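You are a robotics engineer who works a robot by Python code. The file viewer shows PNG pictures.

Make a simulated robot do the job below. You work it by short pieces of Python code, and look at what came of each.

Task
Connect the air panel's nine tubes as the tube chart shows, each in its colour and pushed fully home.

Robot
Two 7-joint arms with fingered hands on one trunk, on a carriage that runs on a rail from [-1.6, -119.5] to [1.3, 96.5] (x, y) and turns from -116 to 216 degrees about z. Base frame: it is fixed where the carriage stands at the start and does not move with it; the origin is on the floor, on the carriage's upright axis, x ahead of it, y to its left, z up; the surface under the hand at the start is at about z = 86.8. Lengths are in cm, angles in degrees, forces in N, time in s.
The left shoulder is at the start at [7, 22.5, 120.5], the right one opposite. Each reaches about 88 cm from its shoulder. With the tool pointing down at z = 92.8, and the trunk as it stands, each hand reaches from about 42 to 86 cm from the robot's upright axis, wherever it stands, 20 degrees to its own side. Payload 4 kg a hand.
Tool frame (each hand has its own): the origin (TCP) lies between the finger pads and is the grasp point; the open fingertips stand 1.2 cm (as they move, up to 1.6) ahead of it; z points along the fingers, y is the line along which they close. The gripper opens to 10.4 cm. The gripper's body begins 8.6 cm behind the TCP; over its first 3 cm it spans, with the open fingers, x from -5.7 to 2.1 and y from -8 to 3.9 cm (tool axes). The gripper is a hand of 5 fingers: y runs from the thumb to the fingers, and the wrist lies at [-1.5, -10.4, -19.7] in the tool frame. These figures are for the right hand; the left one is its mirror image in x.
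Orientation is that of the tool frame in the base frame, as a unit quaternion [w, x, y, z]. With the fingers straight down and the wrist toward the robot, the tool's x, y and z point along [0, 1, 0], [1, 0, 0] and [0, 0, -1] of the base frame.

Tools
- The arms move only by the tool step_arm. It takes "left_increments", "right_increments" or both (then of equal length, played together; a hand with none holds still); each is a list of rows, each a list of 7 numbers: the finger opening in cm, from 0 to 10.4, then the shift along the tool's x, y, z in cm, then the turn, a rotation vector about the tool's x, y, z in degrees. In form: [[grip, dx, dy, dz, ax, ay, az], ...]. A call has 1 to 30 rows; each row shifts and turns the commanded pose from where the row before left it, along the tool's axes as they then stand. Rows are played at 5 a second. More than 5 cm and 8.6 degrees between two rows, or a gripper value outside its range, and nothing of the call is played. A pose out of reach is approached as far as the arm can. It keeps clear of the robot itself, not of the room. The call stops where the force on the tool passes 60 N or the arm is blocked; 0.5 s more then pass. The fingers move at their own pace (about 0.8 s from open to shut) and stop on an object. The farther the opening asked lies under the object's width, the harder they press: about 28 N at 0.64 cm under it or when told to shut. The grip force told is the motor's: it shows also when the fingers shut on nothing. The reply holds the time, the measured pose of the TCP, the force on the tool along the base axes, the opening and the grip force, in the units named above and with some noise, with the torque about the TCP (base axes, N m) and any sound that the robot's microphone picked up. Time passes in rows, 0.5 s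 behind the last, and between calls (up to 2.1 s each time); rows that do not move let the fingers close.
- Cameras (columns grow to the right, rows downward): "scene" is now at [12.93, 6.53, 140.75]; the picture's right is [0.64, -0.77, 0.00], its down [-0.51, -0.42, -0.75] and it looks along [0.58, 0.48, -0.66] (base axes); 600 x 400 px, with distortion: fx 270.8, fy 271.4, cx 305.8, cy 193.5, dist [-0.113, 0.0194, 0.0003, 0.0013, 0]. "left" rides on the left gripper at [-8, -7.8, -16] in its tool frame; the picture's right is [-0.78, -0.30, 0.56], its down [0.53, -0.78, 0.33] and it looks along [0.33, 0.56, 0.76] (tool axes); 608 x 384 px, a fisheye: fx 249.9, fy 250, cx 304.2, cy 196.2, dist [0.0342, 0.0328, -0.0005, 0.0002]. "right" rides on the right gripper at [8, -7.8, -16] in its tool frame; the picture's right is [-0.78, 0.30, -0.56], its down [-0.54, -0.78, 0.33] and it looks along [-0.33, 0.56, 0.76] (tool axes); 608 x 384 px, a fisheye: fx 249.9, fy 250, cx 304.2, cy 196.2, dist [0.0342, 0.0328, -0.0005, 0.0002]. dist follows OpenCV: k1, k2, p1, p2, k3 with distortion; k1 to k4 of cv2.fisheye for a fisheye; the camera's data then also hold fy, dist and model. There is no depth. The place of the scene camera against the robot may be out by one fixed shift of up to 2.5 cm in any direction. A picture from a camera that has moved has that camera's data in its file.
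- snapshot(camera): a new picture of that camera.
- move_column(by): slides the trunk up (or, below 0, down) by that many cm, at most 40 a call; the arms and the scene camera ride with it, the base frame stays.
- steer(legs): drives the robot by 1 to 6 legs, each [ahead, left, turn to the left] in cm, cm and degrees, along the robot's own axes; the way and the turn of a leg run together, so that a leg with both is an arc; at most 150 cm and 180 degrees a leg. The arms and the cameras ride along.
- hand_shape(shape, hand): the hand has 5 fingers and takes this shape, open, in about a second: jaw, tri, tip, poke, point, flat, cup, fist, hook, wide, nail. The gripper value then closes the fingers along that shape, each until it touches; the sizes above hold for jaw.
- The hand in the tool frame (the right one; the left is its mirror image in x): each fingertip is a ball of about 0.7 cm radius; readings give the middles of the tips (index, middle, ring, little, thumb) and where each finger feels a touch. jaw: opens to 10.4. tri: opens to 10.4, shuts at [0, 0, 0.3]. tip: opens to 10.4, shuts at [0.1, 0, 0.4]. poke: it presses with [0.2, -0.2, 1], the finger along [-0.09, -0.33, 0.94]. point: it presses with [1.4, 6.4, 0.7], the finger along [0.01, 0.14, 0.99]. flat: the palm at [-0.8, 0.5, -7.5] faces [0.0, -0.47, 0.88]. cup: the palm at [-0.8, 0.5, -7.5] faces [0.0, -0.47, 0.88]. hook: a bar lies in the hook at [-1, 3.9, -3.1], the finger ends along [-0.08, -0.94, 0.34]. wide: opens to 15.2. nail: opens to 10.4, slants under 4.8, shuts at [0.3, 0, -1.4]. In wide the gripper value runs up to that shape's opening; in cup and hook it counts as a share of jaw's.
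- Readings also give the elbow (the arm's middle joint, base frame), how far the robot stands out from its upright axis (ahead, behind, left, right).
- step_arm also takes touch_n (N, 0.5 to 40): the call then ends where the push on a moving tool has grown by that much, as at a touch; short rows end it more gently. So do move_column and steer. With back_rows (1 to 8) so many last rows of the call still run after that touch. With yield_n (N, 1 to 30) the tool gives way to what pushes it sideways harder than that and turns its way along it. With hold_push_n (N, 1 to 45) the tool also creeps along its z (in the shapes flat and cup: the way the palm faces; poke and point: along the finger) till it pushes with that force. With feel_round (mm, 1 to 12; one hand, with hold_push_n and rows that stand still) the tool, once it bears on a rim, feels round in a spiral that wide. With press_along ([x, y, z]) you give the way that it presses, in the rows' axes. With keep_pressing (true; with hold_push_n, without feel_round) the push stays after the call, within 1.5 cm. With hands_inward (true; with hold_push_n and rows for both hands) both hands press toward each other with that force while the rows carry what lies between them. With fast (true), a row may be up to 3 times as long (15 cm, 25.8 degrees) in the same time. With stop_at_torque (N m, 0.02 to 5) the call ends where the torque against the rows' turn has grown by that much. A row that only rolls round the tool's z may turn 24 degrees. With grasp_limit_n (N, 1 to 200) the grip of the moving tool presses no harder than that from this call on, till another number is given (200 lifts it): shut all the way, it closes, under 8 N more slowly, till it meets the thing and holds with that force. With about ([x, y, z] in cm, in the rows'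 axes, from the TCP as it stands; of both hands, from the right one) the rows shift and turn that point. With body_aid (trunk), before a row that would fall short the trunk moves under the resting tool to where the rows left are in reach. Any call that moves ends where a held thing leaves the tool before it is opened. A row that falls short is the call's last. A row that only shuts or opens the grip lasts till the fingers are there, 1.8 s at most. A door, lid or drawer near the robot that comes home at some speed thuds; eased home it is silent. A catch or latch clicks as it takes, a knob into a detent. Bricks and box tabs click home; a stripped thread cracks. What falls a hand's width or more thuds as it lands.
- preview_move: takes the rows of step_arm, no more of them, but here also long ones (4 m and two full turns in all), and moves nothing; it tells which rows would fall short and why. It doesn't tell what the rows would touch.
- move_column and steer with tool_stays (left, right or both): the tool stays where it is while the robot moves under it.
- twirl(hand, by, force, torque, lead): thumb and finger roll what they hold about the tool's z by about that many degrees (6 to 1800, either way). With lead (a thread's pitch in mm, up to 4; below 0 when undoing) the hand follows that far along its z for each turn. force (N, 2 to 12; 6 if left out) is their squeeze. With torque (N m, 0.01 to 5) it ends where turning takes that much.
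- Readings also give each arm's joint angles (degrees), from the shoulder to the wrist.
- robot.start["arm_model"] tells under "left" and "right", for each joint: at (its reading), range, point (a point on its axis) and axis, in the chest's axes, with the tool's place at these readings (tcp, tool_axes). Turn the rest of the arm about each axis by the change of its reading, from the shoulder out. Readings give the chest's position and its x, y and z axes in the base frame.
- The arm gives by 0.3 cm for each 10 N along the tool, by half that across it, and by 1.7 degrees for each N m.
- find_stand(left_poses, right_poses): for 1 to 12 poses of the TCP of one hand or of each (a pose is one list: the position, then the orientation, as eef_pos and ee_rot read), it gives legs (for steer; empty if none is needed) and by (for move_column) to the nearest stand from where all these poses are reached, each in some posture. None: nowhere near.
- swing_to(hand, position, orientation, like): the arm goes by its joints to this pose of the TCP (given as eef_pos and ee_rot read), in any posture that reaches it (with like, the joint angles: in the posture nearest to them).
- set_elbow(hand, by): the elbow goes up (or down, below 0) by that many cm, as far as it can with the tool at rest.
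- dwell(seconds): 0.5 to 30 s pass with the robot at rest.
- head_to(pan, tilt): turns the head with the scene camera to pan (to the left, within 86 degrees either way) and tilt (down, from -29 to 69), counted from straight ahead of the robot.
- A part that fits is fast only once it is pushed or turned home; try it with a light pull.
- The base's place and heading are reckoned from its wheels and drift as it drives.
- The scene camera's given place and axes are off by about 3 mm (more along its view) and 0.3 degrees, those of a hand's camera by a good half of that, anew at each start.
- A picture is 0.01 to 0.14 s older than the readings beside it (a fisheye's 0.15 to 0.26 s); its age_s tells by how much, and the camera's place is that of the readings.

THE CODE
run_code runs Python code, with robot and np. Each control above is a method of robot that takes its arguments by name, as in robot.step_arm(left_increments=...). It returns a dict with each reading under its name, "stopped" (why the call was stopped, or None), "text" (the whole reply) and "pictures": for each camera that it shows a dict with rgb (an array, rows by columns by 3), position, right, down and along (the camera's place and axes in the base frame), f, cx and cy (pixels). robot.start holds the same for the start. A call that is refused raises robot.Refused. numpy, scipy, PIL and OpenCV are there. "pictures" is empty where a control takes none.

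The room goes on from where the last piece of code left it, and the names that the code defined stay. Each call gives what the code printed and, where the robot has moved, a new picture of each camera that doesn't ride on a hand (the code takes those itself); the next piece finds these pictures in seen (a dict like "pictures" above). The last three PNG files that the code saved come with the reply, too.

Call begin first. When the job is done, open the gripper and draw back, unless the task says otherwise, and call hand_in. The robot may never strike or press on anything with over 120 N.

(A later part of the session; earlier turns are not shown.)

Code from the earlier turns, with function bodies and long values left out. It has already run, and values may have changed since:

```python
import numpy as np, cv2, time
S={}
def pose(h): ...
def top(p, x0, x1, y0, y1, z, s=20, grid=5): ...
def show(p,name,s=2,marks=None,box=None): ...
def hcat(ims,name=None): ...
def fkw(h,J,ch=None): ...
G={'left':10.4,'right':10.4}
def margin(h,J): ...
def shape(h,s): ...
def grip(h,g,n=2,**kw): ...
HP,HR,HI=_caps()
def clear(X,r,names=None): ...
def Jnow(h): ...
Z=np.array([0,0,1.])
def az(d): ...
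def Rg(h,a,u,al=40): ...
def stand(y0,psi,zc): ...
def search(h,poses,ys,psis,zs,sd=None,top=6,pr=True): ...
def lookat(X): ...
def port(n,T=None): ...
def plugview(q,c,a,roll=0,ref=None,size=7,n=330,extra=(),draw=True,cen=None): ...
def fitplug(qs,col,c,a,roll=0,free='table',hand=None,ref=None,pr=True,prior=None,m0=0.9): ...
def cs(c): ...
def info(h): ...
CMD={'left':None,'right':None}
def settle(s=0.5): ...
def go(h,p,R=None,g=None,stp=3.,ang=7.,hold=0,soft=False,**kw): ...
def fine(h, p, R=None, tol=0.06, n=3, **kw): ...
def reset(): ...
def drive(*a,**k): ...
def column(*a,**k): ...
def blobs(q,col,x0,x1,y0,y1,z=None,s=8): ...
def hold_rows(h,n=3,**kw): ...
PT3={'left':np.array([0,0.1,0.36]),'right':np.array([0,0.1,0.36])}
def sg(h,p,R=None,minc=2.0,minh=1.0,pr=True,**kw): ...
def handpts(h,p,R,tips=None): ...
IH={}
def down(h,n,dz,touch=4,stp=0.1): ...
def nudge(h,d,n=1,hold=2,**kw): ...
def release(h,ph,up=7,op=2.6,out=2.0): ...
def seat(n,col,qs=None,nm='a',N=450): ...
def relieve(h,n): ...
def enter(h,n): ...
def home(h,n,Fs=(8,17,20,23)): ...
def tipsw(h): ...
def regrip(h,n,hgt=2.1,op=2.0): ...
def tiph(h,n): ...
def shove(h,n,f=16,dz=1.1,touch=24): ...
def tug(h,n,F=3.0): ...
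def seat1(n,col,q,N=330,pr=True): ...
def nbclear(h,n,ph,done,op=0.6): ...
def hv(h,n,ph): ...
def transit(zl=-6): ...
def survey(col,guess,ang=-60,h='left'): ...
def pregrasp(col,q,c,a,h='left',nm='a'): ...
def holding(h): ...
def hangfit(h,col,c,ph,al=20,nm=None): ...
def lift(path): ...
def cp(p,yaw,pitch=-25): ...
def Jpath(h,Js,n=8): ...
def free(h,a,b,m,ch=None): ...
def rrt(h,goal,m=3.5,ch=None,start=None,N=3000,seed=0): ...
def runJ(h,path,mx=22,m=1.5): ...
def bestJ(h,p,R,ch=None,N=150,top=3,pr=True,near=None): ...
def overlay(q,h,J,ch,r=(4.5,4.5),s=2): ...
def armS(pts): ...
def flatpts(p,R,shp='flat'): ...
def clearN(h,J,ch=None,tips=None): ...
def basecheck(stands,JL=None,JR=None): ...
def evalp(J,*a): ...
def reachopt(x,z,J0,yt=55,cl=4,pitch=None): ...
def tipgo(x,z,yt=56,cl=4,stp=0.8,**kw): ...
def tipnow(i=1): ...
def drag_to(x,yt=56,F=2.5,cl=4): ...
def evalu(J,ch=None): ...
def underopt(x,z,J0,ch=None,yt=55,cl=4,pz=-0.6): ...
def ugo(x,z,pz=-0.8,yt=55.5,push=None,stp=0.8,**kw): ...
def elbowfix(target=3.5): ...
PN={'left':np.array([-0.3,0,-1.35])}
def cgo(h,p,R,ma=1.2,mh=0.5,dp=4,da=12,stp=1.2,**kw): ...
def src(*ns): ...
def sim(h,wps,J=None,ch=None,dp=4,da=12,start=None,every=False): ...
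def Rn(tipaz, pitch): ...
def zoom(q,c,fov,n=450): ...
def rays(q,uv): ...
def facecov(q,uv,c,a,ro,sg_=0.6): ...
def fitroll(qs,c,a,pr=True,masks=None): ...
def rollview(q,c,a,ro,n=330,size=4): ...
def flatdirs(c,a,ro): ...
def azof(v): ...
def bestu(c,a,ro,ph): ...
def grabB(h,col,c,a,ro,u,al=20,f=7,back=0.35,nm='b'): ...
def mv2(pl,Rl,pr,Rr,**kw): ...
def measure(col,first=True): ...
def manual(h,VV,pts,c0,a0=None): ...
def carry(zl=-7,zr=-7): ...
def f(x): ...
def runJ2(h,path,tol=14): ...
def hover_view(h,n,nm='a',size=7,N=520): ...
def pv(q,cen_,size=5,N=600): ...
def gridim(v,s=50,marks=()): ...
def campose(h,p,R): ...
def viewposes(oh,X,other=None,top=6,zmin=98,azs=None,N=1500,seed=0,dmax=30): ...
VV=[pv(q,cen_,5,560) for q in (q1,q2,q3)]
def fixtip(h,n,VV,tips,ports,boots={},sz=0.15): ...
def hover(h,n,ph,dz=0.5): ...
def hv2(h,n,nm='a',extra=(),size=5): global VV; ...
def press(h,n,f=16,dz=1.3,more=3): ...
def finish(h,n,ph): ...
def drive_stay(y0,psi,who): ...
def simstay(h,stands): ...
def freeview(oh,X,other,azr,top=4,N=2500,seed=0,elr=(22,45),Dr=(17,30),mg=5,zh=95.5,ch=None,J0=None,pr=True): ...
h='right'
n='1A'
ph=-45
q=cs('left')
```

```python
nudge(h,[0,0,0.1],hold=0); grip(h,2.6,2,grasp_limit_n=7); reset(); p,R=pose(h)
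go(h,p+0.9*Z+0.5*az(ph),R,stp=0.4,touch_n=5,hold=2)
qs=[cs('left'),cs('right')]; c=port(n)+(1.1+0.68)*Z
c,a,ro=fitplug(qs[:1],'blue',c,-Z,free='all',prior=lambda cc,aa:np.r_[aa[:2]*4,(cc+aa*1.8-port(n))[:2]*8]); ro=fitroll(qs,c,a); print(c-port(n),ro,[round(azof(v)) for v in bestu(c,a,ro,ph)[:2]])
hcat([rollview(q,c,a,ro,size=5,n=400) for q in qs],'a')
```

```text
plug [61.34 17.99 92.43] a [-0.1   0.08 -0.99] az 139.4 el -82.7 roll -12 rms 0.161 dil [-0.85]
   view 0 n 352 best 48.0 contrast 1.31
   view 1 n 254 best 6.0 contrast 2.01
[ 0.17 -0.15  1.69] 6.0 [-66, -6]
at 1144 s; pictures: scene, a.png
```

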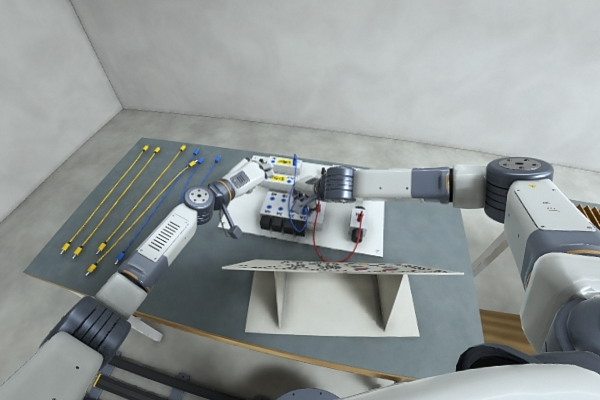

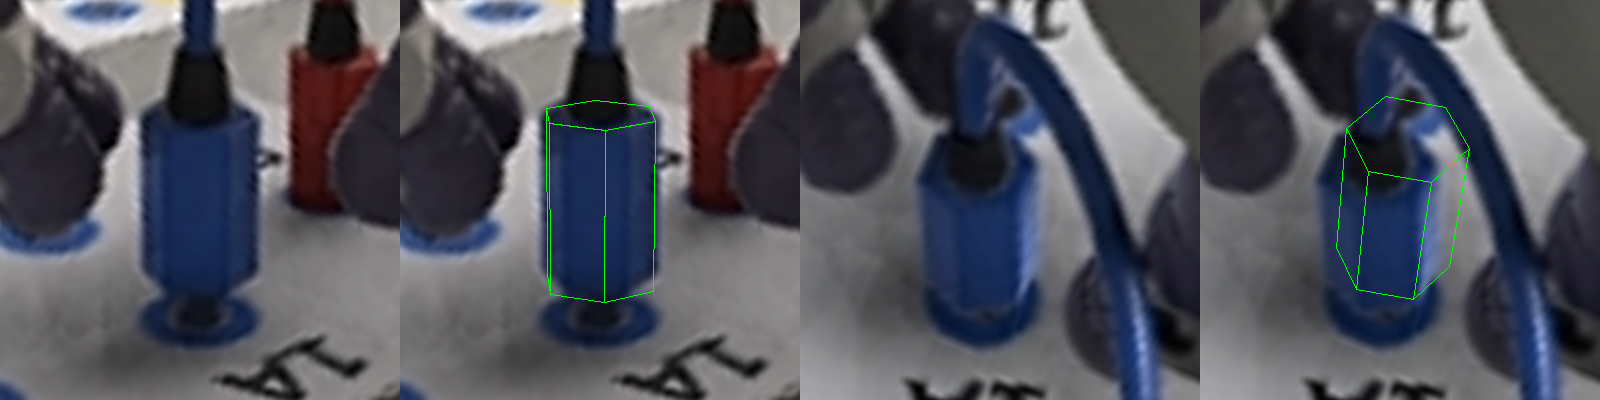

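```python
def regrab(h,n,ph,al=18,hgt=2.15,f=7,off=(0,0,0)):
    R=Rg(h,-Z,az(ph),al); p=port(n)+np.array(off)+hgt*Z-R@PT3[h]
    go(h,p,R,stp=0.4,ang=4,hold=2,touch_n=6); fine(h,p,R,n=1); G[h]=0.; hold_rows(h,5,grasp_limit_n=f); info(h)
    IH[h]=(R.T@(port(n)+1.75*Z-p),R.T@(-Z),0.)
regrab(h,n,-41); hv2(h,n)
```

```text
right w 0.6 gf 5.3 F [0.1, 0.9, 1.2] tips [0.9, 0.91, 0.35] [-0.03, -1.43, 0.21] touch [[0.55, 0.45, 0.32], [-0.55, 0.42, 0.8], None, None, [0.1, -0.8, 0.33]]
  right w 0.6 gf 5.3 F [0.1, 0.9, 1.2] tips [0.9, 0.91, 0.35] [-0.03, -1.43, 0.21] touch [[0.55, 0.45, 0.32], [-0.55, 0.42, 0.8], None, None, [0.1, -0.8, 0.33]]
at 1148 s; pictures: scene, a.png
```

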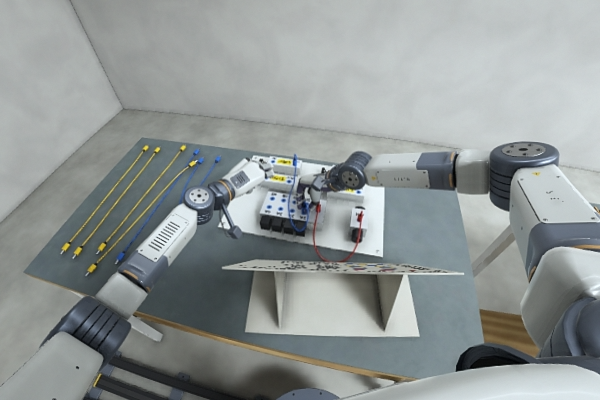

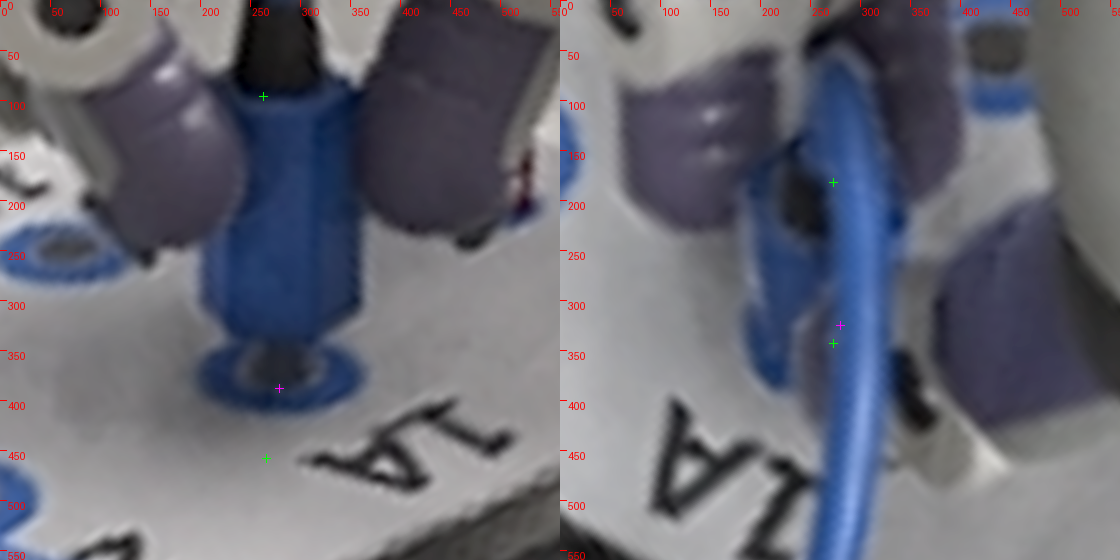

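```python
ok=press(h,n,dz=1.1); print(ok)
if ok:
    finish(h,n,-41); q=cs('left'); hcat([seat1(n,'blue',q,N=500),show(q,None,1.3)],'a')
else: hv2(h,n)
```

```text
shove: tips 2.22 -> 1.75 F [1.3, -2.2, 11.7] w 0.47 gf 16.0
  more: tips 1.76 F [0.7, -2.5, 13.9] w 0.47
SOUND: heard: snap
  more: tips 1.32 F [1.0, -2.3, 12.0] w 0.48
True
  end F [1.3, -2.0, 14.9] tips 1.31
  off by [-0.28 -0.02 -0.69] 0.0 [68.8, 44.2, -100.8, 81.0, -99.6, 22.0, -155.5]
  seat 1A gap 0.14 err 0.064 elev 28
at 1160 s; pictures: scene, a.png
```

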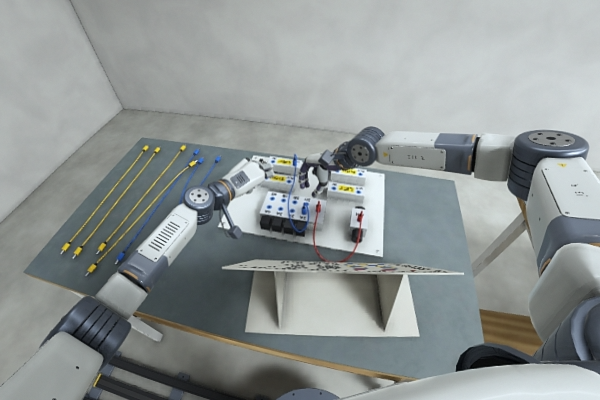

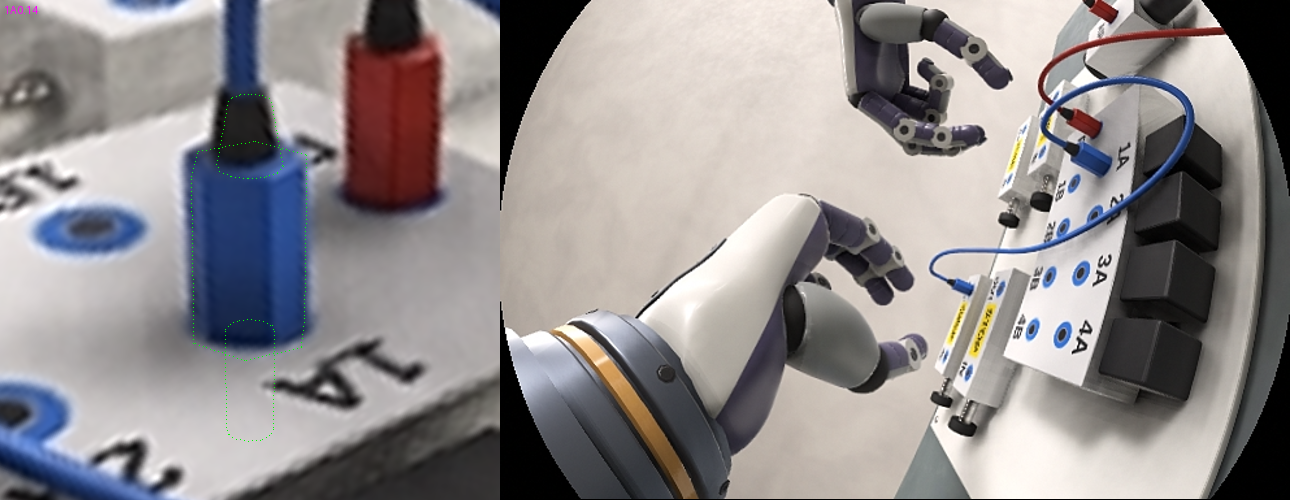

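```python
sg('right',[64,6,112],Rg('right',-Z,az(-60),15)); p,R=pose('left'); sg('left',p+[-2,4,8],R,pr=False); ql0=cs('left')
sg('left',[66,36,108],Rg('left',-Z,az(80),20)); settle(); ql=cs('left'); qr=cs('right')
hcat([top(q,50,90,-2,42,91,s=18) for q in (ql,qr)],'a'); print(Jnow('left'))
```

```text
right at [ 64.    6.2 112.1] arm clr 19.2 chart marg 37 [  87.   68.  -95.  107. -109.   46. -132.]
  left at [ 66.1  36.  108.2] arm clr 18.5 chart marg 25 [ 82.   2. -92.  28. 118. -50. -18.]
[ 81.5   2.5 -91.6  28.2 118.2 -50.4 -18.1]
at 1167 s; pictures: scene, a.png
```

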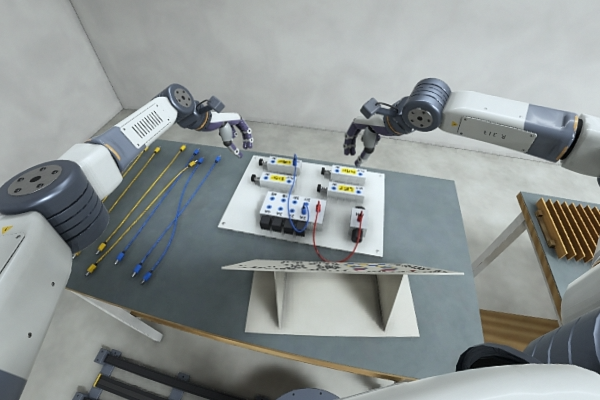

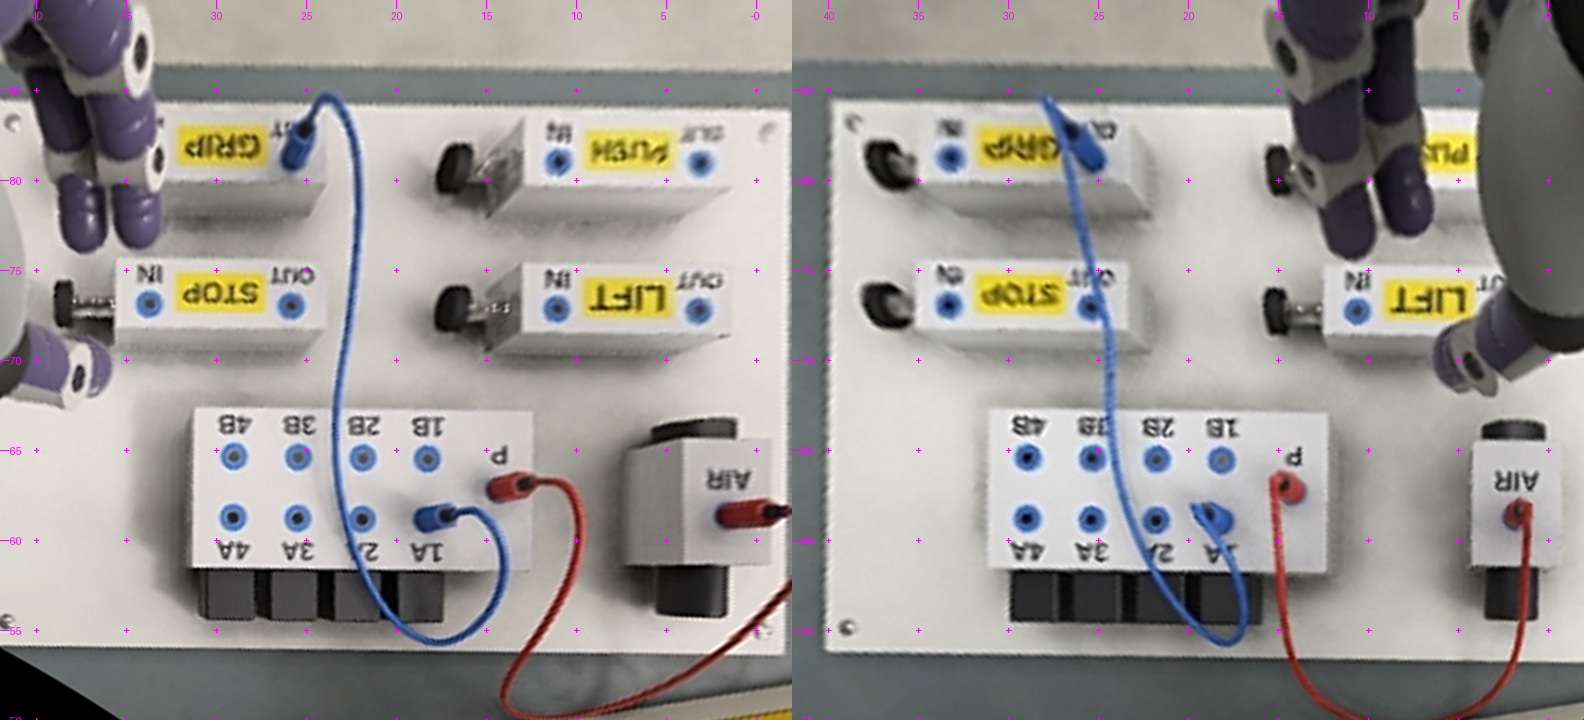

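```python
transit(); print(Jnow('left'),Jnow('right'))
ch=stand(50,-29,135); J=Jnow('left'); p0,R0,_=fkw('left',J,ch)
for (x,y,t) in ((78.8,65,-25),(84,89.7,0)):
    W=[([x-8,y,110],Rn(t-40,0)),([x,y,92],Rn(t,0)),([x,y,85.3],Rn(t,0)),([x-4,y-1,92],Rn(t-5,20)),([x-9,y-3,105],Rn(t-20,45)),([x-14,y-6,122],Rn(-50,70)),([60,54,138],Rn(-68,88)),([58.5,50,152],Rn(-72,90))]
    sim('left',W,J=J,ch=ch,start=(p0,R0),dp=5); print()
```

```text
gap 25.6 dist 46 | l err 0.0 m 37 arm 23.1 hand 19.4 [ 116   64 -101   97  106  -63   11] | r err 0.0 m 27 arm 19.5 hand 23.2 [ 108   54  -84  102  -87   71 -145]
[ 116.4   63.6 -102.3   96.   106.7  -62.3    9.8] [ 108.9   52.7  -85.   101.   -85.8   71.4 -145.3]
[ 70.8  65.  110. ] arm 27.3 hand 22.8 marg 26 err 0.00 [ 108.   71. -121.  105.   54.  -76.   96.] elbow [ 44.  88. 138.] wrist [ 61.  62. 130.]
[78.8 65.  92. ] arm 20.9 hand 4.8 marg 24 err 0.00 [  79.   40. -120.   53.   69.  -71.  121.] elbow [ 51.  72. 129.] wrist [ 73.  56. 112.]
[78.8 65.  85.3] arm 14.2 hand -1.9 marg 28 err 0.00 [  70.   33. -119.   38.   71.  -64.  119.] elbow [ 50.  68. 124.] wrist [ 73.  56. 105.]
[74.8 64.  92. ] arm 17.1 hand 1.4 marg 16 err 0.00 [  84.   53. -127.   84.   43.  -63.  156.] elbow [ 49.  79. 131.] wrist [ 63.  59. 110.]
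[ 69.8  62.  105. ] arm 22.3 hand 8.8 marg 4 err 0.00 [  95.   77. -128.  117.   10.  -61.  168.] elbow [ 41.  91. 134.] wrist [ 52.  65. 118.]
[ 64.8  59.  122. ] arm 22.4 hand 21.7 marg 1 err 0.00 [ 106.   94. -123.  137.   -1.  -60.  171.] elbow [ 34.  96. 134.] wrist [ 45.  67. 127.]
[ 60  54 138] arm 21.5 hand 21.3 marg 2 err 0.00 [ 116.  101. -108.  142.   15.  -41.  164.] elbow [ 31.  98. 132.] wrist [ 43.  68. 137.]
[ 58.5  50.  152. ] arm 19.9 hand 19.8 marg 3 err 0.00 [126.  87. -91. 135.  47. -52. 151.] elbow [ 37.  94. 137.] wrist [ 42.  66. 151.]

[ 76.   89.7 110. ] arm 27.5 hand 22.8 marg 26 err 0.00 [ 109.   84. -121.   80.   56.  -71.   83.] elbow [ 38.  93. 136.] wrist [ 68.  83. 130.]
[84.  89.7 92. ] arm 20.5 hand 3.7 marg 1 err 4.65 [  64.   39. -128.    3.  108.  -65.   94.] elbow [ 49.  72. 122.] wrist [ 78.  79. 111.]
[84.  89.7 85.3] arm 14.5 hand -3.0 marg 1 err 7.84 [  57.   38. -138.    3.  125.  -59.   96.] elbow [ 47.  73. 119.] wrist [ 75.  80. 105.]
[80.  88.7 92. ] arm 17.1 hand 1.4 marg 1 err 4.67 [  63.   38. -144.    3.  118.  -54.  104.] elbow [ 48.  72. 121.] wrist [ 77.  79. 110.]
[ 75.   86.7 105. ] arm 22.5 hand 6.7 marg 1 err 16.98 [  73.   55. -117.    3.  141.  -55.   48.] elbow [ 48.  80. 128.] wrist [ 76.  95. 123.]
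[ 70.   83.7 122. ] arm 26.6 hand 18.3 marg 1 err 17.74 [ 60.  70. -56.   3. 163. -86. -13.] elbow [ 43.  88. 129.] wrist [ 66. 110. 123.]
[ 60  54 138] arm 23.8 hand 31.7 marg 1 err 28.08 [  96.   42.  -64.    3.  144. -100.    3.] elbow [ 51.  72. 139.] wrist [ 82.  80. 141.]
[ 58.5  50.  152. ] arm 17.8 hand 49.6 marg 1 err 27.70 [ 129.   29.  -82.    3.  120. -102.   39.] elbow [ 45.  68. 155.] wrist [ 72.  71. 172.]
at 1171 s; pictures: scene
```

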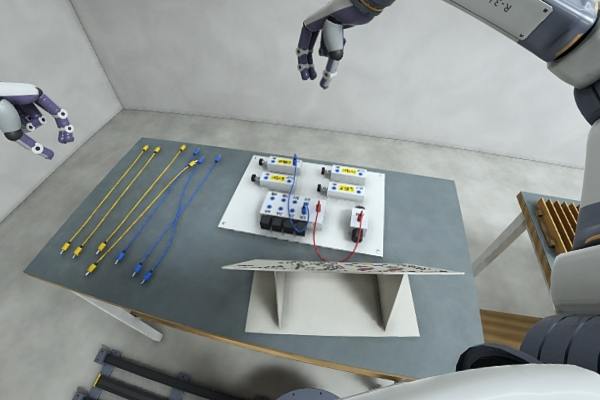

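```python
for stn,(x,y,t) in (((50,-29,135),(32,75.5,172)),((40,-20,135),(32,75.5,172)),((35,-20,135),(34,57,175)),((55,-20,135),(36,89.5,180))):
    ch=stand(*stn); p0,R0,_=fkw('left',J,ch); print(stn)
    W=[([x+12,y,108],Rn(t+50,0)),([x,y,95],Rn(t,0)),([x,y,85.3],Rn(t,0)),([x+3,y,92],Rn(t+15,20)),([x+12,y-2,105],Rn(t+45,45)),([x+22,y-4,122],Rn(t+80,70)),([60,y-6,138],Rn(-85,88)),([58.5,stn[0],152],Rn(-80,90))]
    sim('left',W,J=J,ch=ch,start=(p0,R0),dp=5); print()
```

```text
(50, -29, 135)
[ 44.   75.5 108. ] arm 21.2 hand 20.4 marg 7 err 0.00 [ 108.  139. -112.  137.   87.  -58.  -22.] elbow [  9.  98. 127.] wrist [ 38.  84. 128.]
[32.  75.5 95. ] arm 19.8 hand 7.8 marg 5 err 0.00 [ 106.  140. -137.  127.   96.  -62.  -87.] elbow [  8.  98. 127.] wrist [ 35.  86. 115.]
[32.  75.5 85.3] arm 16.6 hand 0.8 marg 1 err 3.34 [ 119.  146. -146.  114.   91.  -68.  -97.] elbow [  7.  95. 120.] wrist [ 36.  88. 107.]
[35.  75.5 92. ] arm 17.7 hand 1.4 marg 1 err 3.79 [ 130.  143. -144.  112.   93.  -83.  -66.] elbow [ 11.  94. 117.] wrist [ 42.  87. 110.]
[ 44.   73.5 105. ] arm 20.1 hand 7.9 marg 6 err 0.00 [ 138.  134. -134.  104.  114.  -88.  -26.] elbow [ 18.  95. 117.] wrist [ 50.  91. 118.]
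[ 54.   71.5 122. ] arm 22.7 hand 21.7 marg 14 err 0.00 [ 141.  132. -120.  107.  126.  -70.   16.] elbow [ 20.  95. 118.] wrist [ 50.  93. 127.]
[ 60.   69.5 138. ] arm 23.5 hand 36.3 marg 16 err 0.00 [ 138.  125. -109.  118.  117.  -41.   54.] elbow [ 22.  97. 121.] wrist [ 48.  88. 137.]
[ 58.5  50.  152. ] arm 22.9 hand 22.7 marg 13 err 0.00 [129.  89. -95. 131.  57. -40. 140.] elbow [ 36.  95. 136.] wrist [ 45.  68. 151.]

(40, -20, 135)
[ 44.   75.5 108. ] arm 24.3 hand 20.8 marg 18 err 0.00 [ 110.  129. -112.  122.   98.  -61.  -38.] elbow [  7.  91. 128.] wrist [ 38.  84. 128.]
[32.  75.5 95. ] arm 23.2 hand 7.8 marg 13 err 0.00 [ 110.  131. -134.  114.  104.  -72.  -99.] elbow [  5.  90. 126.] wrist [ 35.  86. 115.]
[32.  75.5 85.3] arm 14.4 hand -1.7 marg 1 err 0.20 [ 135.  146. -146.  101.   85.  -84. -106.] elbow [  4.  84. 114.] wrist [ 35.  86. 105.]
[35.  75.5 92. ] arm 16.0 hand 0.3 marg 1 err 0.00 [ 141.  136. -145.   98.   93.  -94.  -76.] elbow [ 10.  86. 115.] wrist [ 42.  87. 110.]
[ 44.   73.5 105. ] arm 21.3 hand 7.9 marg 2 err 0.00 [ 154.  126. -143.   88.  113.  -99.  -33.] elbow [ 18.  88. 117.] wrist [ 50.  91. 118.]
[ 54.   71.5 122. ] arm 25.0 hand 21.7 marg 7 err 0.00 [ 158.  124. -132.   90.  127.  -82.   10.] elbow [ 20.  88. 118.] wrist [ 50.  93. 127.]
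[ 60.   69.5 138. ] arm 25.5 hand 36.3 marg 11 err 0.00 [ 159.  120. -124.  103.  123.  -54.   44.] elbow [ 21.  89. 120.] wrist [ 48.  88. 137.]
[ 58.5  40.  152. ] arm 23.2 hand 23.1 marg 13 err 0.00 [ 147.   73. -122.  126.   45.  -29.  158.] elbow [ 32.  86. 144.] wrist [ 45.  58. 151.]

(35, -20, 135)
[ 46  57 108] arm 25.4 hand 18.4 marg 8 err 0.00 [ 105.  110. -118.  136.   74.  -47.    3.] elbow [ 17.  88. 132.] wrist [ 40.  65. 128.]
[34 57 95] arm 23.9 hand 7.8 marg 7 err 0.00 [  96.  105. -140.  128.  101.  -36.  -72.] elbow [ 19.  87. 133.] wrist [ 36.  67. 115.]
[34.  57.  85.3] arm 14.2 hand -1.9 marg 1 err 0.00 [  70.   83. -135.  114.  135.  -12. -105.] elbow [ 30.  84. 132.] wrist [ 36.  67. 105.]
[37 57 92] arm 16.0 hand 0.3 marg 9 err 0.00 [  86.   88. -136.  111.  132.  -35.  -74.] elbow [ 28.  85. 133.] wrist [ 43.  69. 110.]
[ 46  55 105] arm 21.3 hand 7.9 marg 14 err 0.00 [  95.   93. -125.  103.  150.  -51.  -43.] elbow [ 26.  86. 134.] wrist [ 51.  73. 118.]
[ 56  53 122] arm 29.4 hand 21.7 marg 2 err 0.00 [ 102.  101. -113.  108.  162.  -38.   -9.] elbow [ 22.  87. 133.] wrist [ 51.  74. 127.]
[ 60  51 138] arm 29.2 hand 34.2 marg 2 err 0.00 [ 95. 103. -90. 119. 153. -13.  28.] elbow [ 21.  87. 135.] wrist [ 48.  70. 137.]
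[ 58.5  35.  152. ] arm 19.1 hand 23.2 marg 6 err 0.00 [  2. 141.   4. 126. 146.  23.  82.] elbow [ 23.  73. 161.] wrist [ 45.  53. 151.]

(55, -20, 135)
[ 48.   89.5 108. ] arm 25.9 hand 20.8 marg 22 err 0.00 [ 109.  123. -114.  121.   91.  -54.  -24.] elbow [ 10. 107. 129.] wrist [ 41.  97. 128.]
[36.  89.5 95. ] arm 24.1 hand 7.8 marg 11 err 0.00 [ 110.  126. -136.  112.  107.  -64.  -91.] elbow [  9. 106. 127.] wrist [ 38. 100. 115.]
[36.  89.5 85.3] arm 14.5 hand -1.9 marg 1 err 0.00 [  82.   95. -146.   99.  155.  -30. -130.] elbow [ 25. 106. 134.] wrist [ 38. 100. 105.]
[39.  89.5 92. ] arm 16.3 hand 0.3 marg 9 err 0.00 [  80.   97. -129.   95.  144.  -50.  -92.] elbow [ 24. 107. 134.] wrist [ 44. 102. 110.]
[ 48.   87.5 105. ] arm 21.9 hand 7.9 marg 8 err 0.00 [  85.   98. -116.   86.  156.  -67.  -54.] elbow [ 24. 107. 134.] wrist [ 51. 106. 118.]
[ 58.   85.5 122. ] arm 28.9 hand 21.7 marg 1 err 0.00 [ 103.  106. -112.   91.  163.  -54.  -12.] elbow [ 19. 107. 133.] wrist [ 51. 106. 127.]
[ 60.   83.5 138. ] arm 28.3 hand 36.3 marg 1 err 0.00 [104. 111. -95. 105. 162. -36.  16.] elbow [ 17. 108. 132.] wrist [ 48. 102. 137.]
[ 58.5  55.  152. ] arm 17.1 hand 22.9 marg 1 err 0.00 [  3. 146.   1. 126. 139.  26.  92.] elbow [ 22.  91. 163.] wrist [ 45.  73. 151.]
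at 1171 s; pictures: none, as the robot has not moved
```

```python
for stn,(x,y,t) in (((55,-29,135),(78.8,65,-25)),((60,-29,135),(78.8,65,-25)),((72,-29,135),(84,89.7,0)),((50,-29,135),(82.5,56.3,0))):
    ch=stand(*stn); p0,R0,_=fkw('left',J,ch); print(stn); y0=stn[0]
    W=[([x-8,y,110],Rn(t-40,0)),([x,y,92],Rn(t,0)),([x,y,85.3],Rn(t,0)),([x-3,y-1,91],Rn(t-18,15)),([x-8,y-3,103],Rn(-60,35)),([x-14,(y+y0)/2-5,122],Rn(-75,55)),([60,y0-5,138],Rn(-80,65)),([60,y0-6,148],Rn(-80,70))]
    sim('left',W,J=J,ch=ch,start=(p0,R0),dp=5); 
    R2=Rg('right',-Z,az(-90),20); pp=np.array([60,y0-5,101.5]); bestJ('right',pp,R2,ch=ch,top=1,N=40); print()
```

```text
(55, -29, 135)
[ 70.8  65.  110. ] arm 26.9 hand 22.8 marg 26 err 0.00 [ 107.   63. -121.  103.   56.  -77.  101.] elbow [ 46.  89. 139.] wrist [ 61.  62. 130.]
[78.8 65.  92. ] arm 20.9 hand 4.8 marg 25 err 0.00 [  78.   34. -118.   48.   70.  -74.  122.] elbow [ 51.  73. 128.] wrist [ 73.  56. 112.]
[78.8 65.  85.3] arm 14.2 hand -1.9 marg 29 err 0.00 [  69.   26. -117.   31.   72.  -67.  118.] elbow [ 49.  69. 123.] wrist [ 73.  56. 105.]
[75.8 64.  91. ] arm 16.8 hand 0.9 marg 20 err 0.00 [  83.   47. -127.   79.   45.  -58.  143.] elbow [ 50.  81. 131.] wrist [ 64.  61. 110.]
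[ 70.8  62.  103. ] arm 22.1 hand 7.6 marg 19 err 0.00 [  95.   71. -127.  109.   20.  -51.  149.] elbow [ 44.  93. 135.] wrist [ 55.  68. 118.]
[ 64.8  55.  122. ] arm 26.9 hand 19.3 marg 16 err 0.00 [ 112.   84. -119.  128.   31.  -43.  136.] elbow [ 38.  98. 136.] wrist [ 50.  69. 132.]
[ 60  50 138] arm 22.7 hand 22.6 marg 12 err 0.00 [ 126.   80. -107.  132.   53.  -50.  132.] elbow [ 40.  97. 139.] wrist [ 46.  66. 145.]
[ 60  49 148] arm 22.5 hand 22.4 marg 14 err 0.00 [ 133.   74. -101.  124.   65.  -53.  129.] elbow [ 41.  95. 142.] wrist [ 46.  66. 153.]
    [  75.   -5.  -98.   69. -124.   42. -115.] arm 6.7 hand 14.1 marg 18

(60, -29, 135)
[ 70.8  65.  110. ] arm 25.7 hand 22.8 marg 26 err 0.00 [ 106.   55. -121.  100.   59.  -78.  106.] elbow [ 49.  90. 140.] wrist [ 61.  62. 130.]
[78.8 65.  92. ] arm 20.7 hand 4.8 marg 26 err 0.00 [  77.   26. -117.   41.   72.  -76.  121.] elbow [ 51.  73. 127.] wrist [ 73.  56. 112.]
[78.8 65.  85.3] arm 14.2 hand -1.9 marg 13 err 0.00 [  66.   15. -115.   15.   74.  -68.  112.] elbow [ 47.  68. 121.] wrist [ 73.  56. 105.]
[75.8 64.  91. ] arm 16.8 hand 0.9 marg 21 err 0.00 [  83.   40. -126.   75.   49.  -60.  144.] elbow [ 51.  82. 131.] wrist [ 64.  61. 110.]
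[ 70.8  62.  103. ] arm 22.1 hand 7.6 marg 18 err 0.00 [  96.   62. -128.  108.   22.  -55.  154.] elbow [ 47.  93. 135.] wrist [ 55.  68. 118.]
[ 64.8  57.5 122. ] arm 26.4 hand 19.3 marg 17 err 0.00 [ 113.   79. -121.  127.   28.  -45.  142.] elbow [ 41. 101. 137.] wrist [ 50.  71. 132.]
[ 60  55 138] arm 22.6 hand 22.5 marg 12 err 0.00 [ 129.   80. -111.  132.   53.  -49.  132.] elbow [ 40. 102. 139.] wrist [ 46.  71. 145.]
[ 60  54 148] arm 22.5 hand 22.3 marg 14 err 0.00 [ 137.   74. -105.  124.   66.  -52.  129.] elbow [ 40. 101. 143.] wrist [ 46.  71. 153.]
    [  75.   -5.  -98.   69. -124.   42. -114.] arm 7.6 hand 14.1 marg 18

(72, -29, 135)
[ 76.   89.7 110. ] arm 26.6 hand 22.8 marg 26 err 0.00 [ 106.   61. -121.   87.   62.  -83.  109.] elbow [ 47. 105. 139.] wrist [ 68.  83. 130.]
[84.  89.7 92. ] arm 18.8 hand 4.9 marg 1 err 3.03 [  69.   21. -117.    3.   89.  -78.  110.] elbow [ 49.  83. 123.] wrist [ 79.  80. 112.]
[84.  89.7 85.3] arm 15.1 hand -1.8 marg 1 err 5.82 [  63.   21. -126.    3.  100.  -72.  113.] elbow [ 48.  84. 119.] wrist [ 77.  81. 106.]
[81.  88.7 91. ] arm 16.7 hand 0.8 marg 1 err 4.78 [  66.   19. -130.    3.   95.  -64.  109.] elbow [ 48.  83. 121.] wrist [ 78.  79. 109.]
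[ 76.   86.7 103. ] arm 18.7 hand 4.5 marg 1 err 15.31 [ 72.  40. -89.   3. 131. -62.   9.] elbow [ 51.  93. 126.] wrist [ 81. 101. 119.]
[ 70.   75.8 122. ] arm 23.0 hand 16.1 marg 1 err 19.67 [ 88.  37. -80.   3. 134. -87.   2.] elbow [ 52.  91. 134.] wrist [ 84.  96. 134.]
[ 60  67 138] arm 18.8 hand 37.3 marg 1 err 24.21 [ 113.   22.  -85.    3.  120. -102.   28.] elbow [ 49.  84. 148.] wrist [ 79.  81. 159.]
[ 60  66 148] arm 15.8 hand 47.6 marg 1 err 23.46 [ 126.   18.  -86.    3.  113. -103.   40.] elbow [ 46.  83. 154.] wrist [ 72.  80. 172.]
    [  71.   -4.  -92.   70. -128.   46. -118.] arm 10.3 hand 14.1 marg 19

(50, -29, 135)
[ 74.5  56.3 110. ] arm 24.3 hand 22.8 marg 27 err 0.00 [ 103.   46. -120.   83.   68.  -87.  118.] elbow [ 50.  75. 140.] wrist [ 67.  49. 130.]
[82.5 56.3 92. ] arm 17.2 hand 5.4 marg 1 err 4.03 [  71.   12. -116.    3.   86.  -83.  117.] elbow [ 48.  56. 123.] wrist [ 77.  47. 113.]
[82.5 56.3 85.3] arm 13.7 hand -1.0 marg 1 err 6.60 [  65.   12. -121.    3.   94.  -78.  120.] elbow [ 47.  56. 120.] wrist [ 75.  48. 107.]
[79.5 55.3 91. ] arm 13.9 hand 1.0 marg 11 err 0.70 [  83.   27. -136.   52.   76.  -64.  148.] elbow [ 51.  64. 130.] wrist [ 70.  47. 110.]
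[ 74.5  53.3 103. ] arm 20.0 hand 6.6 marg 1 err 0.00 [ 108.   55. -146.  100.   24.  -44.  162.] elbow [ 48.  80. 140.] wrist [ 59.  59. 118.]
[ 68.5  48.2 122. ] arm 26.3 hand 19.2 marg 1 err 0.00 [ 134.   72. -146.  120.   27.  -35.  149.] elbow [ 41.  90. 142.] wrist [ 54.  62. 132.]
[ 60  45 138] arm 22.8 hand 22.6 marg 1 err 0.00 [ 157.   76. -142.  131.   52.  -43.  138.] elbow [ 38.  92. 143.] wrist [ 46.  61. 145.]
[ 60  44 148] arm 22.6 hand 22.4 marg 7 err 0.00 [ 163.   69. -136.  124.   67.  -43.  135.] elbow [ 37.  91. 147.] wrist [ 46.  61. 153.]
    [  75.   -5.  -98.   69. -124.   42. -115.] arm 6.5 hand 13.3 marg 18
at 1171 s; pictures: none, as the robot has not moved
```

```python
print(basecheck([(4.5,28,136),(55,-29,136)]))
drive(4.5,0); drive(55,-29); column(133); reset(); lookat([65,62,86])
shape('left','nail'); G['left']=10.4; grip('left',2.5,1,grasp_limit_n=5)
sg('left',[70,64,108],Rn(-60,0),pr=False); sg('left',[74,66,97],Rn(-50,0)); settle(); q=cs('left'); info('left')
hcat([top(q,68,92,54,78,86.65,s=28),top(cs('scene'),25,92,45,97,86.4,s=10)],'a')
```

```text
(4.5, 28, 136) (55, -29, 136) [26.66 33.52 22.23 21.54]
21.54281913093255
base [0.2  4.38 0.3 ] chest [0.01, 4.41, 135.9]
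base [  0.77  55.56 -28.8 ] chest [0.72, 55.67, 135.9]
  left at [74.  65.9 96.9] arm clr 25.8 table marg 26 [  92.   52. -121.   85.   56.  -73.  116.]
  left w 2.39 gf 0.1 F [-0.3, -0.2, -0.6] tips [-0.24, 2.09, -1.24] [-0.18, -2.1, -1.53] touch None
at 1192 s; pictures: scene, a.png
```

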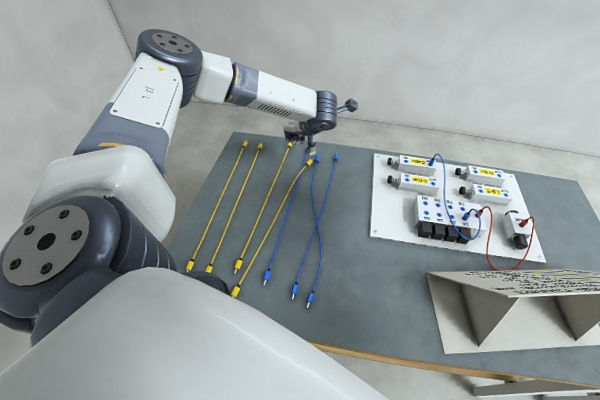

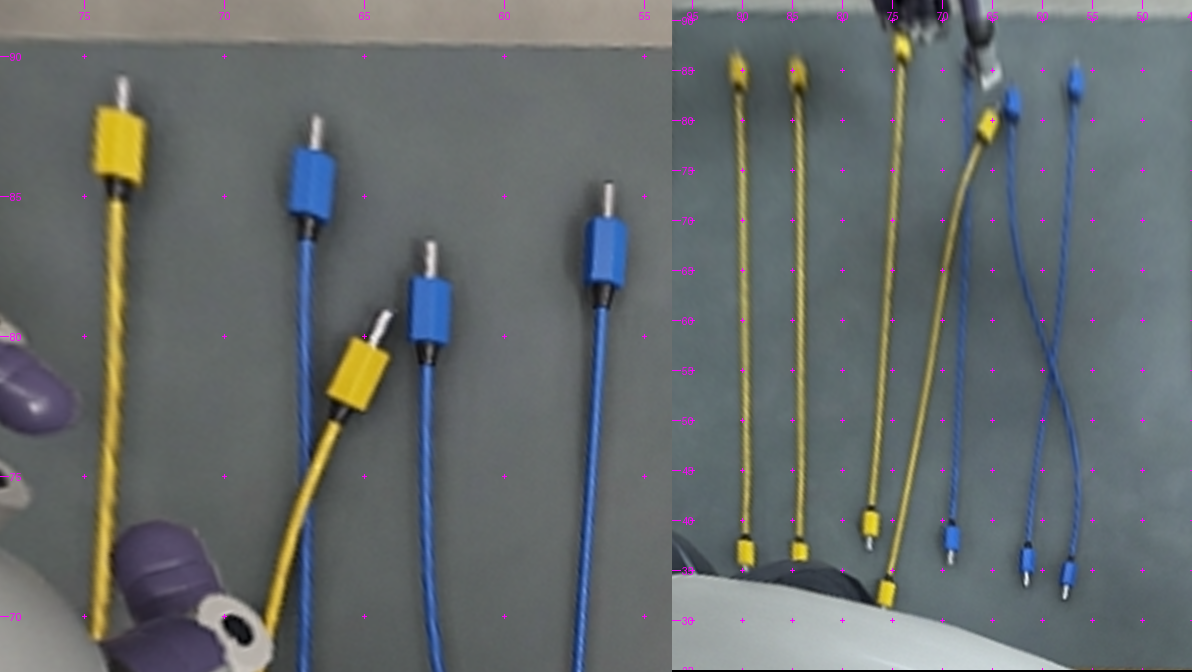

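```python
print(S['left_fingertips'])
c,a,ro=fitplug([q],'yellow',np.array([86.5,73.7,86.65]),az(-2))
def npose(c,t,pitch=0,dz=0.):
    R=Rn(t,pitch); return np.array([c[0],c[1],86.7+dz])-R@PN['left'],R
for pitch in (0,10):
    P=[npose(c,azof(a),pitch,8),npose(c,azof(a),pitch,0)]; print(pitch,clear(handpts('left',*P[1]),HR))
    search('left',P,range(35,80,5),range(-50,10,10),(122,126,130),sd=[Jnow('left')],top=4)
```

```text
[[-0.24, 2.09, -1.24], [0.93, -0.31, -4.76], [2.49, -0.72, -5.44], [3.55, -0.8, -6.09], [-0.18, -2.1, -1.53]]
plug [86.69 73.7  86.65] a [ 1.   -0.05  0.  ] az -3.1 el 0.0 roll -0 rms 0.133 dil [0.44]
0 (-0.2300000000000051, 'table')
   (50, -50, 122) marg 27 clr 14.0 [ 81.  74. -98.  44.  65. -88. 110.] [ 69.  67. -98.  33.  72. -78. 111.]
   (45, -50, 122) marg 26 clr 14.0 [ 79.  77. -98.  40.  66. -85. 105.] [ 66.  69. -98.  28.  75. -74. 105.]
   (55, -50, 122) marg 23 clr 14.0 [ 82.  70. -98.  45.  65. -92. 114.] [ 70.  64. -98.  35.  71. -82. 115.]
   (55, -50, 126) marg 22 clr 14.0 [ 76.  68. -97.  41.  67. -87. 115.] [ 64.  58. -96.  24.  73. -77. 112.]
10 (-0.23375555523924274, 'table')
   (40, -50, 122) marg 39 clr 13.4 [ 79.  87. -99.  50.  63. -75. 113.] [  67.   79. -105.   41.   74.  -63.  117.]
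   (45, -50, 122) marg 35 clr 13.4 [ 79.  84. -98.  55.  61. -80. 119.] [  68.   78. -102.   47.   69.  -68.  123.]
   (45, -50, 126) marg 38 clr 13.4 [ 72.  82. -98.  52.  65. -74. 121.] [  61.   73. -100.   40.   73.  -63.  122.]
   (50, -50, 126) marg 36 clr 13.4 [ 73.  79. -96.  54.  62. -79. 125.] [ 62.  71. -98.  43.  69. -68. 127.]
at 1192 s; pictures: none, as the robot has not moved
```

```python
sg('left',[70,70,106],Rn(-50,0),pr=False)
print(basecheck([(55.5,-29,133),(52,-45,133),(52,-45,127)]))
drive(52,-45); column(127); reset(); lookat([70,70,86])
def prepick(col,c,a,pitch=8,nm='a'):
    t=azof(a); p,R=npose(c,t,pitch,9); sg('left',p-3*az(t),R,pr=False); settle(); q1=cs('left')
    B=blobs(q1,col,c[0]-4,c[0]+4,c[1]-4,c[1]+4); B.sort(key=lambda b:np.linalg.norm(b[0][:2]-c[:2])); c=np.array([B[0][0][0],B[0][0][1],86.65])
    c,a,ro=fitplug([q1],col,c,a); t=azof(a)
    p,R=npose(c,t,pitch,2.6); sg('left',p,R,stp=1.5,minh=0.5); fine('left',p,R,n=1); q2=cs('left')
    c,a,ro=fitplug([q2],col,c,a,m0=0.6)
    hcat([plugview(k,c,a,ro,n=400,size=9) for k in (q1,q2)],nm); return c,a
c,a=prepick('yellow',c,a)
```

```text
(55.5, -29, 133) (52, -45, 133) [27.23 17.49 25.01 17.38]
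   (52, -45, 133) (52, -45, 127) [26.64 12.12 25.01 12.86]
12.117854073059462
base [  0.45  51.83 -45.4 ] chest [0.73, 52.14, 133.15]
plug [86.65 73.69 86.65] a [ 1.   -0.07  0.  ] az -4.2 el 0.0 roll -0 rms 0.106 dil [0.59]
  left at [86.6 73.8 87.7] arm clr 16.2 table marg 31 [  77.   62. -116.   42.   76.  -70.  125.]
plug [86.87 73.65 86.65] a [ 1.   -0.08  0.  ] az -4.5 el 0.0 roll 0 rms 0.164 dil [0.39]
at 1207 s; pictures: scene, a.png
```

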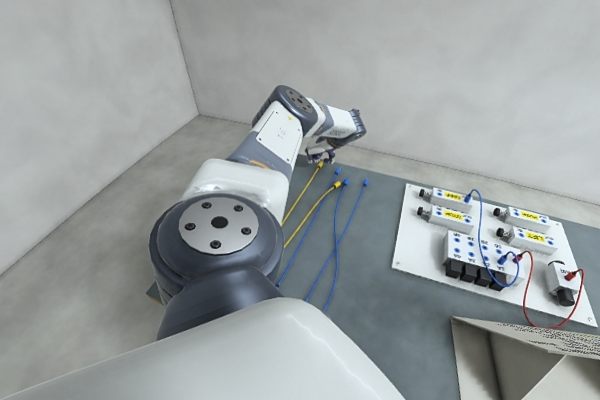

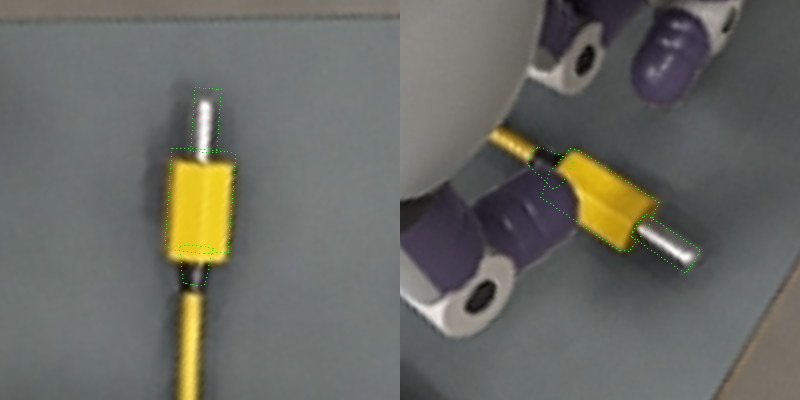

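```python
def nailpick(c,a,pitch=8):
    h='left'; t=azof(a); p,R=npose(c,t,pitch,1.3); go(h,p,R,g=2.5,stp=0.8,hold=2); fine(h,p,R,n=2)
    r=go(h,p-1.6*Z,R,stp=0.2,hold=2,touch_n=2.5,soft=True); print('  down z',pose(h)[0][2]-p[2]+1.3,S['left_ft_force'])
    G[h]=0.; hold_rows(h,5,grasp_limit_n=5,hold_push_n=3,press_along=[float(v) for v in R.T@(-Z)]); CMD[h]=None; info(h)
    p=pose(h)[0]; go(h,p+[-0.6,0,2.6],R,stp=0.7,hold=1); info(h); hold_rows(h,1,grasp_limit_n=3.5)
    p,R=pose(h); q=cs(h); return zoom(q,p+R@PN[h],20,450)
hcat([nailpick(np.array([86.75,73.67,86.65]),a)],'a'); t=azof(a)
```

```text
STOP stopped in row 8 (left hand): the force on the tool changed by as much as was asked; the commanded pose now lies on the row's line, as far along as the tool got
  down z 0.0948571679440875 [0.2, 0.8, -0.5]
  left w 1.03 gf 4.8 F [0.7, 0.2, 1.7] tips [-0.34, 1.1, -1.41] [-0.21, -1.38, -1.54] touch [[-0.45, 0.65, -1.43], None, None, None, [-0.22, -0.77, -1.29]]
  left w 1.01 gf 5.4 F [0.1, -0.1, 0.0] tips [-0.34, 1.1, -1.41] [-0.21, -1.38, -1.54] touch [[-0.31, 0.59, -1.48], None, None, None, [-0.35, -0.78, -1.29]]
at 1216 s; pictures: scene, a.png
```

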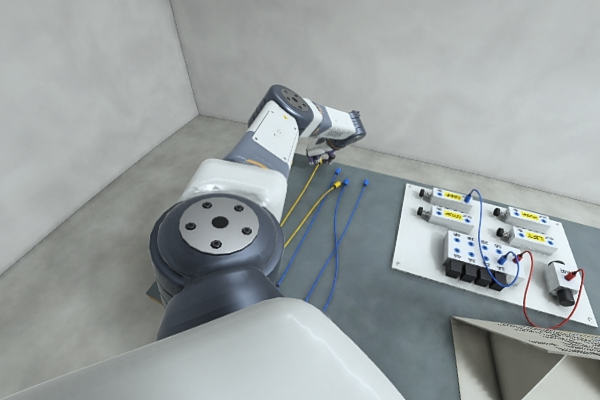

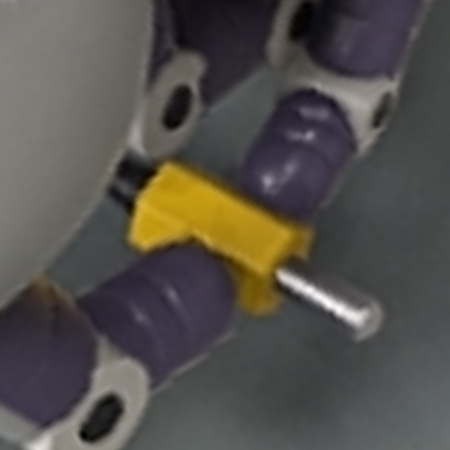

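```python
W=[([81,73,94],Rn(-25,25)),([74,73,108],Rn(-58,45)),([68,72,124],Rn(-82,60)),([65,69,140],Rn(-92,70))]
J=sim('left',W,dp=5)
if margin('left',J)>5:
    for w in W: cgo('left',*w,dp=10,da=25,stp=1.8); info('left')
```

```text
[81 73 94] arm 18.0 hand 4.6 marg 29 err 0.00 [  90.   92. -117.   92.   40.  -65.  141.] elbow [ 46.  86. 126.] wrist [ 68.  68. 111.]
[ 74  73 108] arm 23.2 hand 12.1 marg 22 err 0.00 [  90.  125. -100.  113.   50.  -32.  104.] elbow [ 30.  96. 126.] wrist [ 57.  80. 121.]
[ 68  72 124] arm 23.0 hand 25.0 marg 14 err 0.00 [ 92. 133. -80. 107. 123. -41.  37.] elbow [ 25.  97. 126.] wrist [ 55.  88. 133.]
[ 65  69 140] arm 23.4 hand 39.5 marg 15 err 0.00 [ 89. 125. -56.  99. 134. -57.  45.] elbow [ 29.  96. 128.] wrist [ 55.  88. 145.]
  at [80.97 73.11 93.84] [  86.   92. -113.   92.   40.  -64.  141.] [20.3, 8.5]
  left w 0.99 gf 3.1 F [-0.9, 0.1, -0.2] tips [-0.29, 1.1, -1.4] [-0.3, -1.47, -1.52] touch [[-0.24, 0.6, -1.45], None, None, None, [-0.3, -0.65, -1.31]]
  at [ 74.13  72.77 108.07] [ 82. 124. -98. 113.  46. -28. 111.] [25.8, 21.5]
  left w 0.98 gf 3.0 F [-0.4, -0.3, -0.8] tips [-0.29, 1.1, -1.4] [-0.3, -1.47, -1.52] touch [[-0.34, 0.57, -1.33], None, None, None, [-0.37, -0.81, -1.28]]
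  at [ 67.76  71.88 123.73] [ 92. 134. -81. 108. 124. -39.  36.] [23.0, 35.7]
  left w 0.98 gf 4.2 F [0.1, -0.2, -0.5] tips [-0.29, 1.1, -1.4] [-0.3, -1.47, -1.52] touch [[-0.34, 0.52, -1.43], None, None, None, [-0.38, -0.87, -1.34]]
  at [ 64.74  68.59 140.  ] [ 89. 126. -57. 100. 134. -57.  45.] [25.1, 43.9]
  left w 0.98 gf 3.8 F [-0.3, 0.2, -1.4] tips [-0.29, 1.1, -1.4] [-0.3, -1.47, -1.52] touch [[-0.24, 0.6, -1.29], None, None, None, [-0.28, -0.78, -1.36]]
at 1229 s; pictures: scene
```

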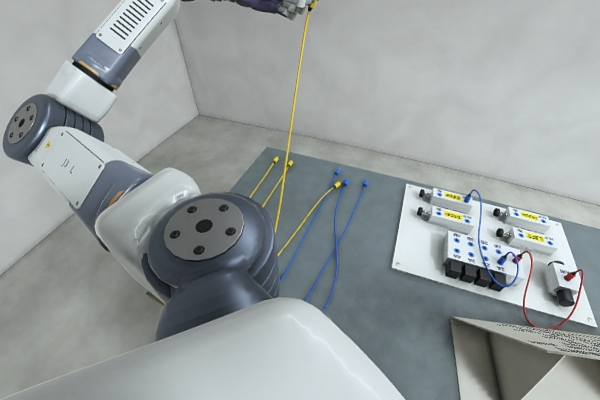

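```python
column(135); reset()
sim('left',[([66,42,149],Rn(-95,70))]); cgo('left',[66,42,149],Rn(-95,70),dp=10,stp=1.6)
drive(55,-29); reset(); lookat([60,50,110]); print(pose('left')[0]); 
sim('left',[([59,49,152],Rn(-80,70))]); cgo('left',[59,49,152],Rn(-80,70),dp=10,stp=1.0); info('left')
RRn=Rg('right',-Z,az(-90),20); grip('right',3.6,1,grasp_limit_n=7)
sg('right',[52,30,122.],RRn,stp=4); sg('right',[58,36,106.],RRn,stp=3); settle(3.0)
show(cs('right'),'a',1.5)
```

```text
[ 66  42 149] arm 25.7 hand 32.8 marg 24 err 0.00 [ 46.  93. -11. 111.  89. -49.  93.] elbow [ 46.  86. 137.] wrist [ 57.  62. 154.]
  at [ 65.94  42.19 149.13] [ 50.  94. -16. 111.  90. -48.  92.] [29.6, 32.8]
base [  0.72  55.69 -28.3 ] chest [0.8, 55.22, 134.94]
[ 65.99  64.57 149.14]
[ 59  49 152] arm 21.5 hand 21.3 marg 23 err 0.00 [ 79.  56. -27. 121.  60. -84. 114.] elbow [ 48.  87. 133.] wrist [ 45.  66. 157.]
  at [ 59.17  48.9  152.  ] [ 79.  56. -28. 121.  60. -84. 114.] [21.6, 21.4]
  left w 0.97 gf 3.5 F [-0.5, -0.2, -0.9] tips [-0.29, 1.1, -1.4] [-0.3, -1.47, -1.52] touch [[-0.3, 0.59, -1.33], None, None, None, [-0.29, -0.86, -1.33]]
  right at [ 52.   30.  122.1] arm clr 21.7 chart marg 40 [  96.   31.  -89.   97.  -96.   54. -132.]
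  right at [ 57.9  36.1 105.8] arm clr 9.2 chart marg 39 [  82.   16.  -97.   81. -111.   40. -128.]
at 1261 s; pictures: scene, a.png
```

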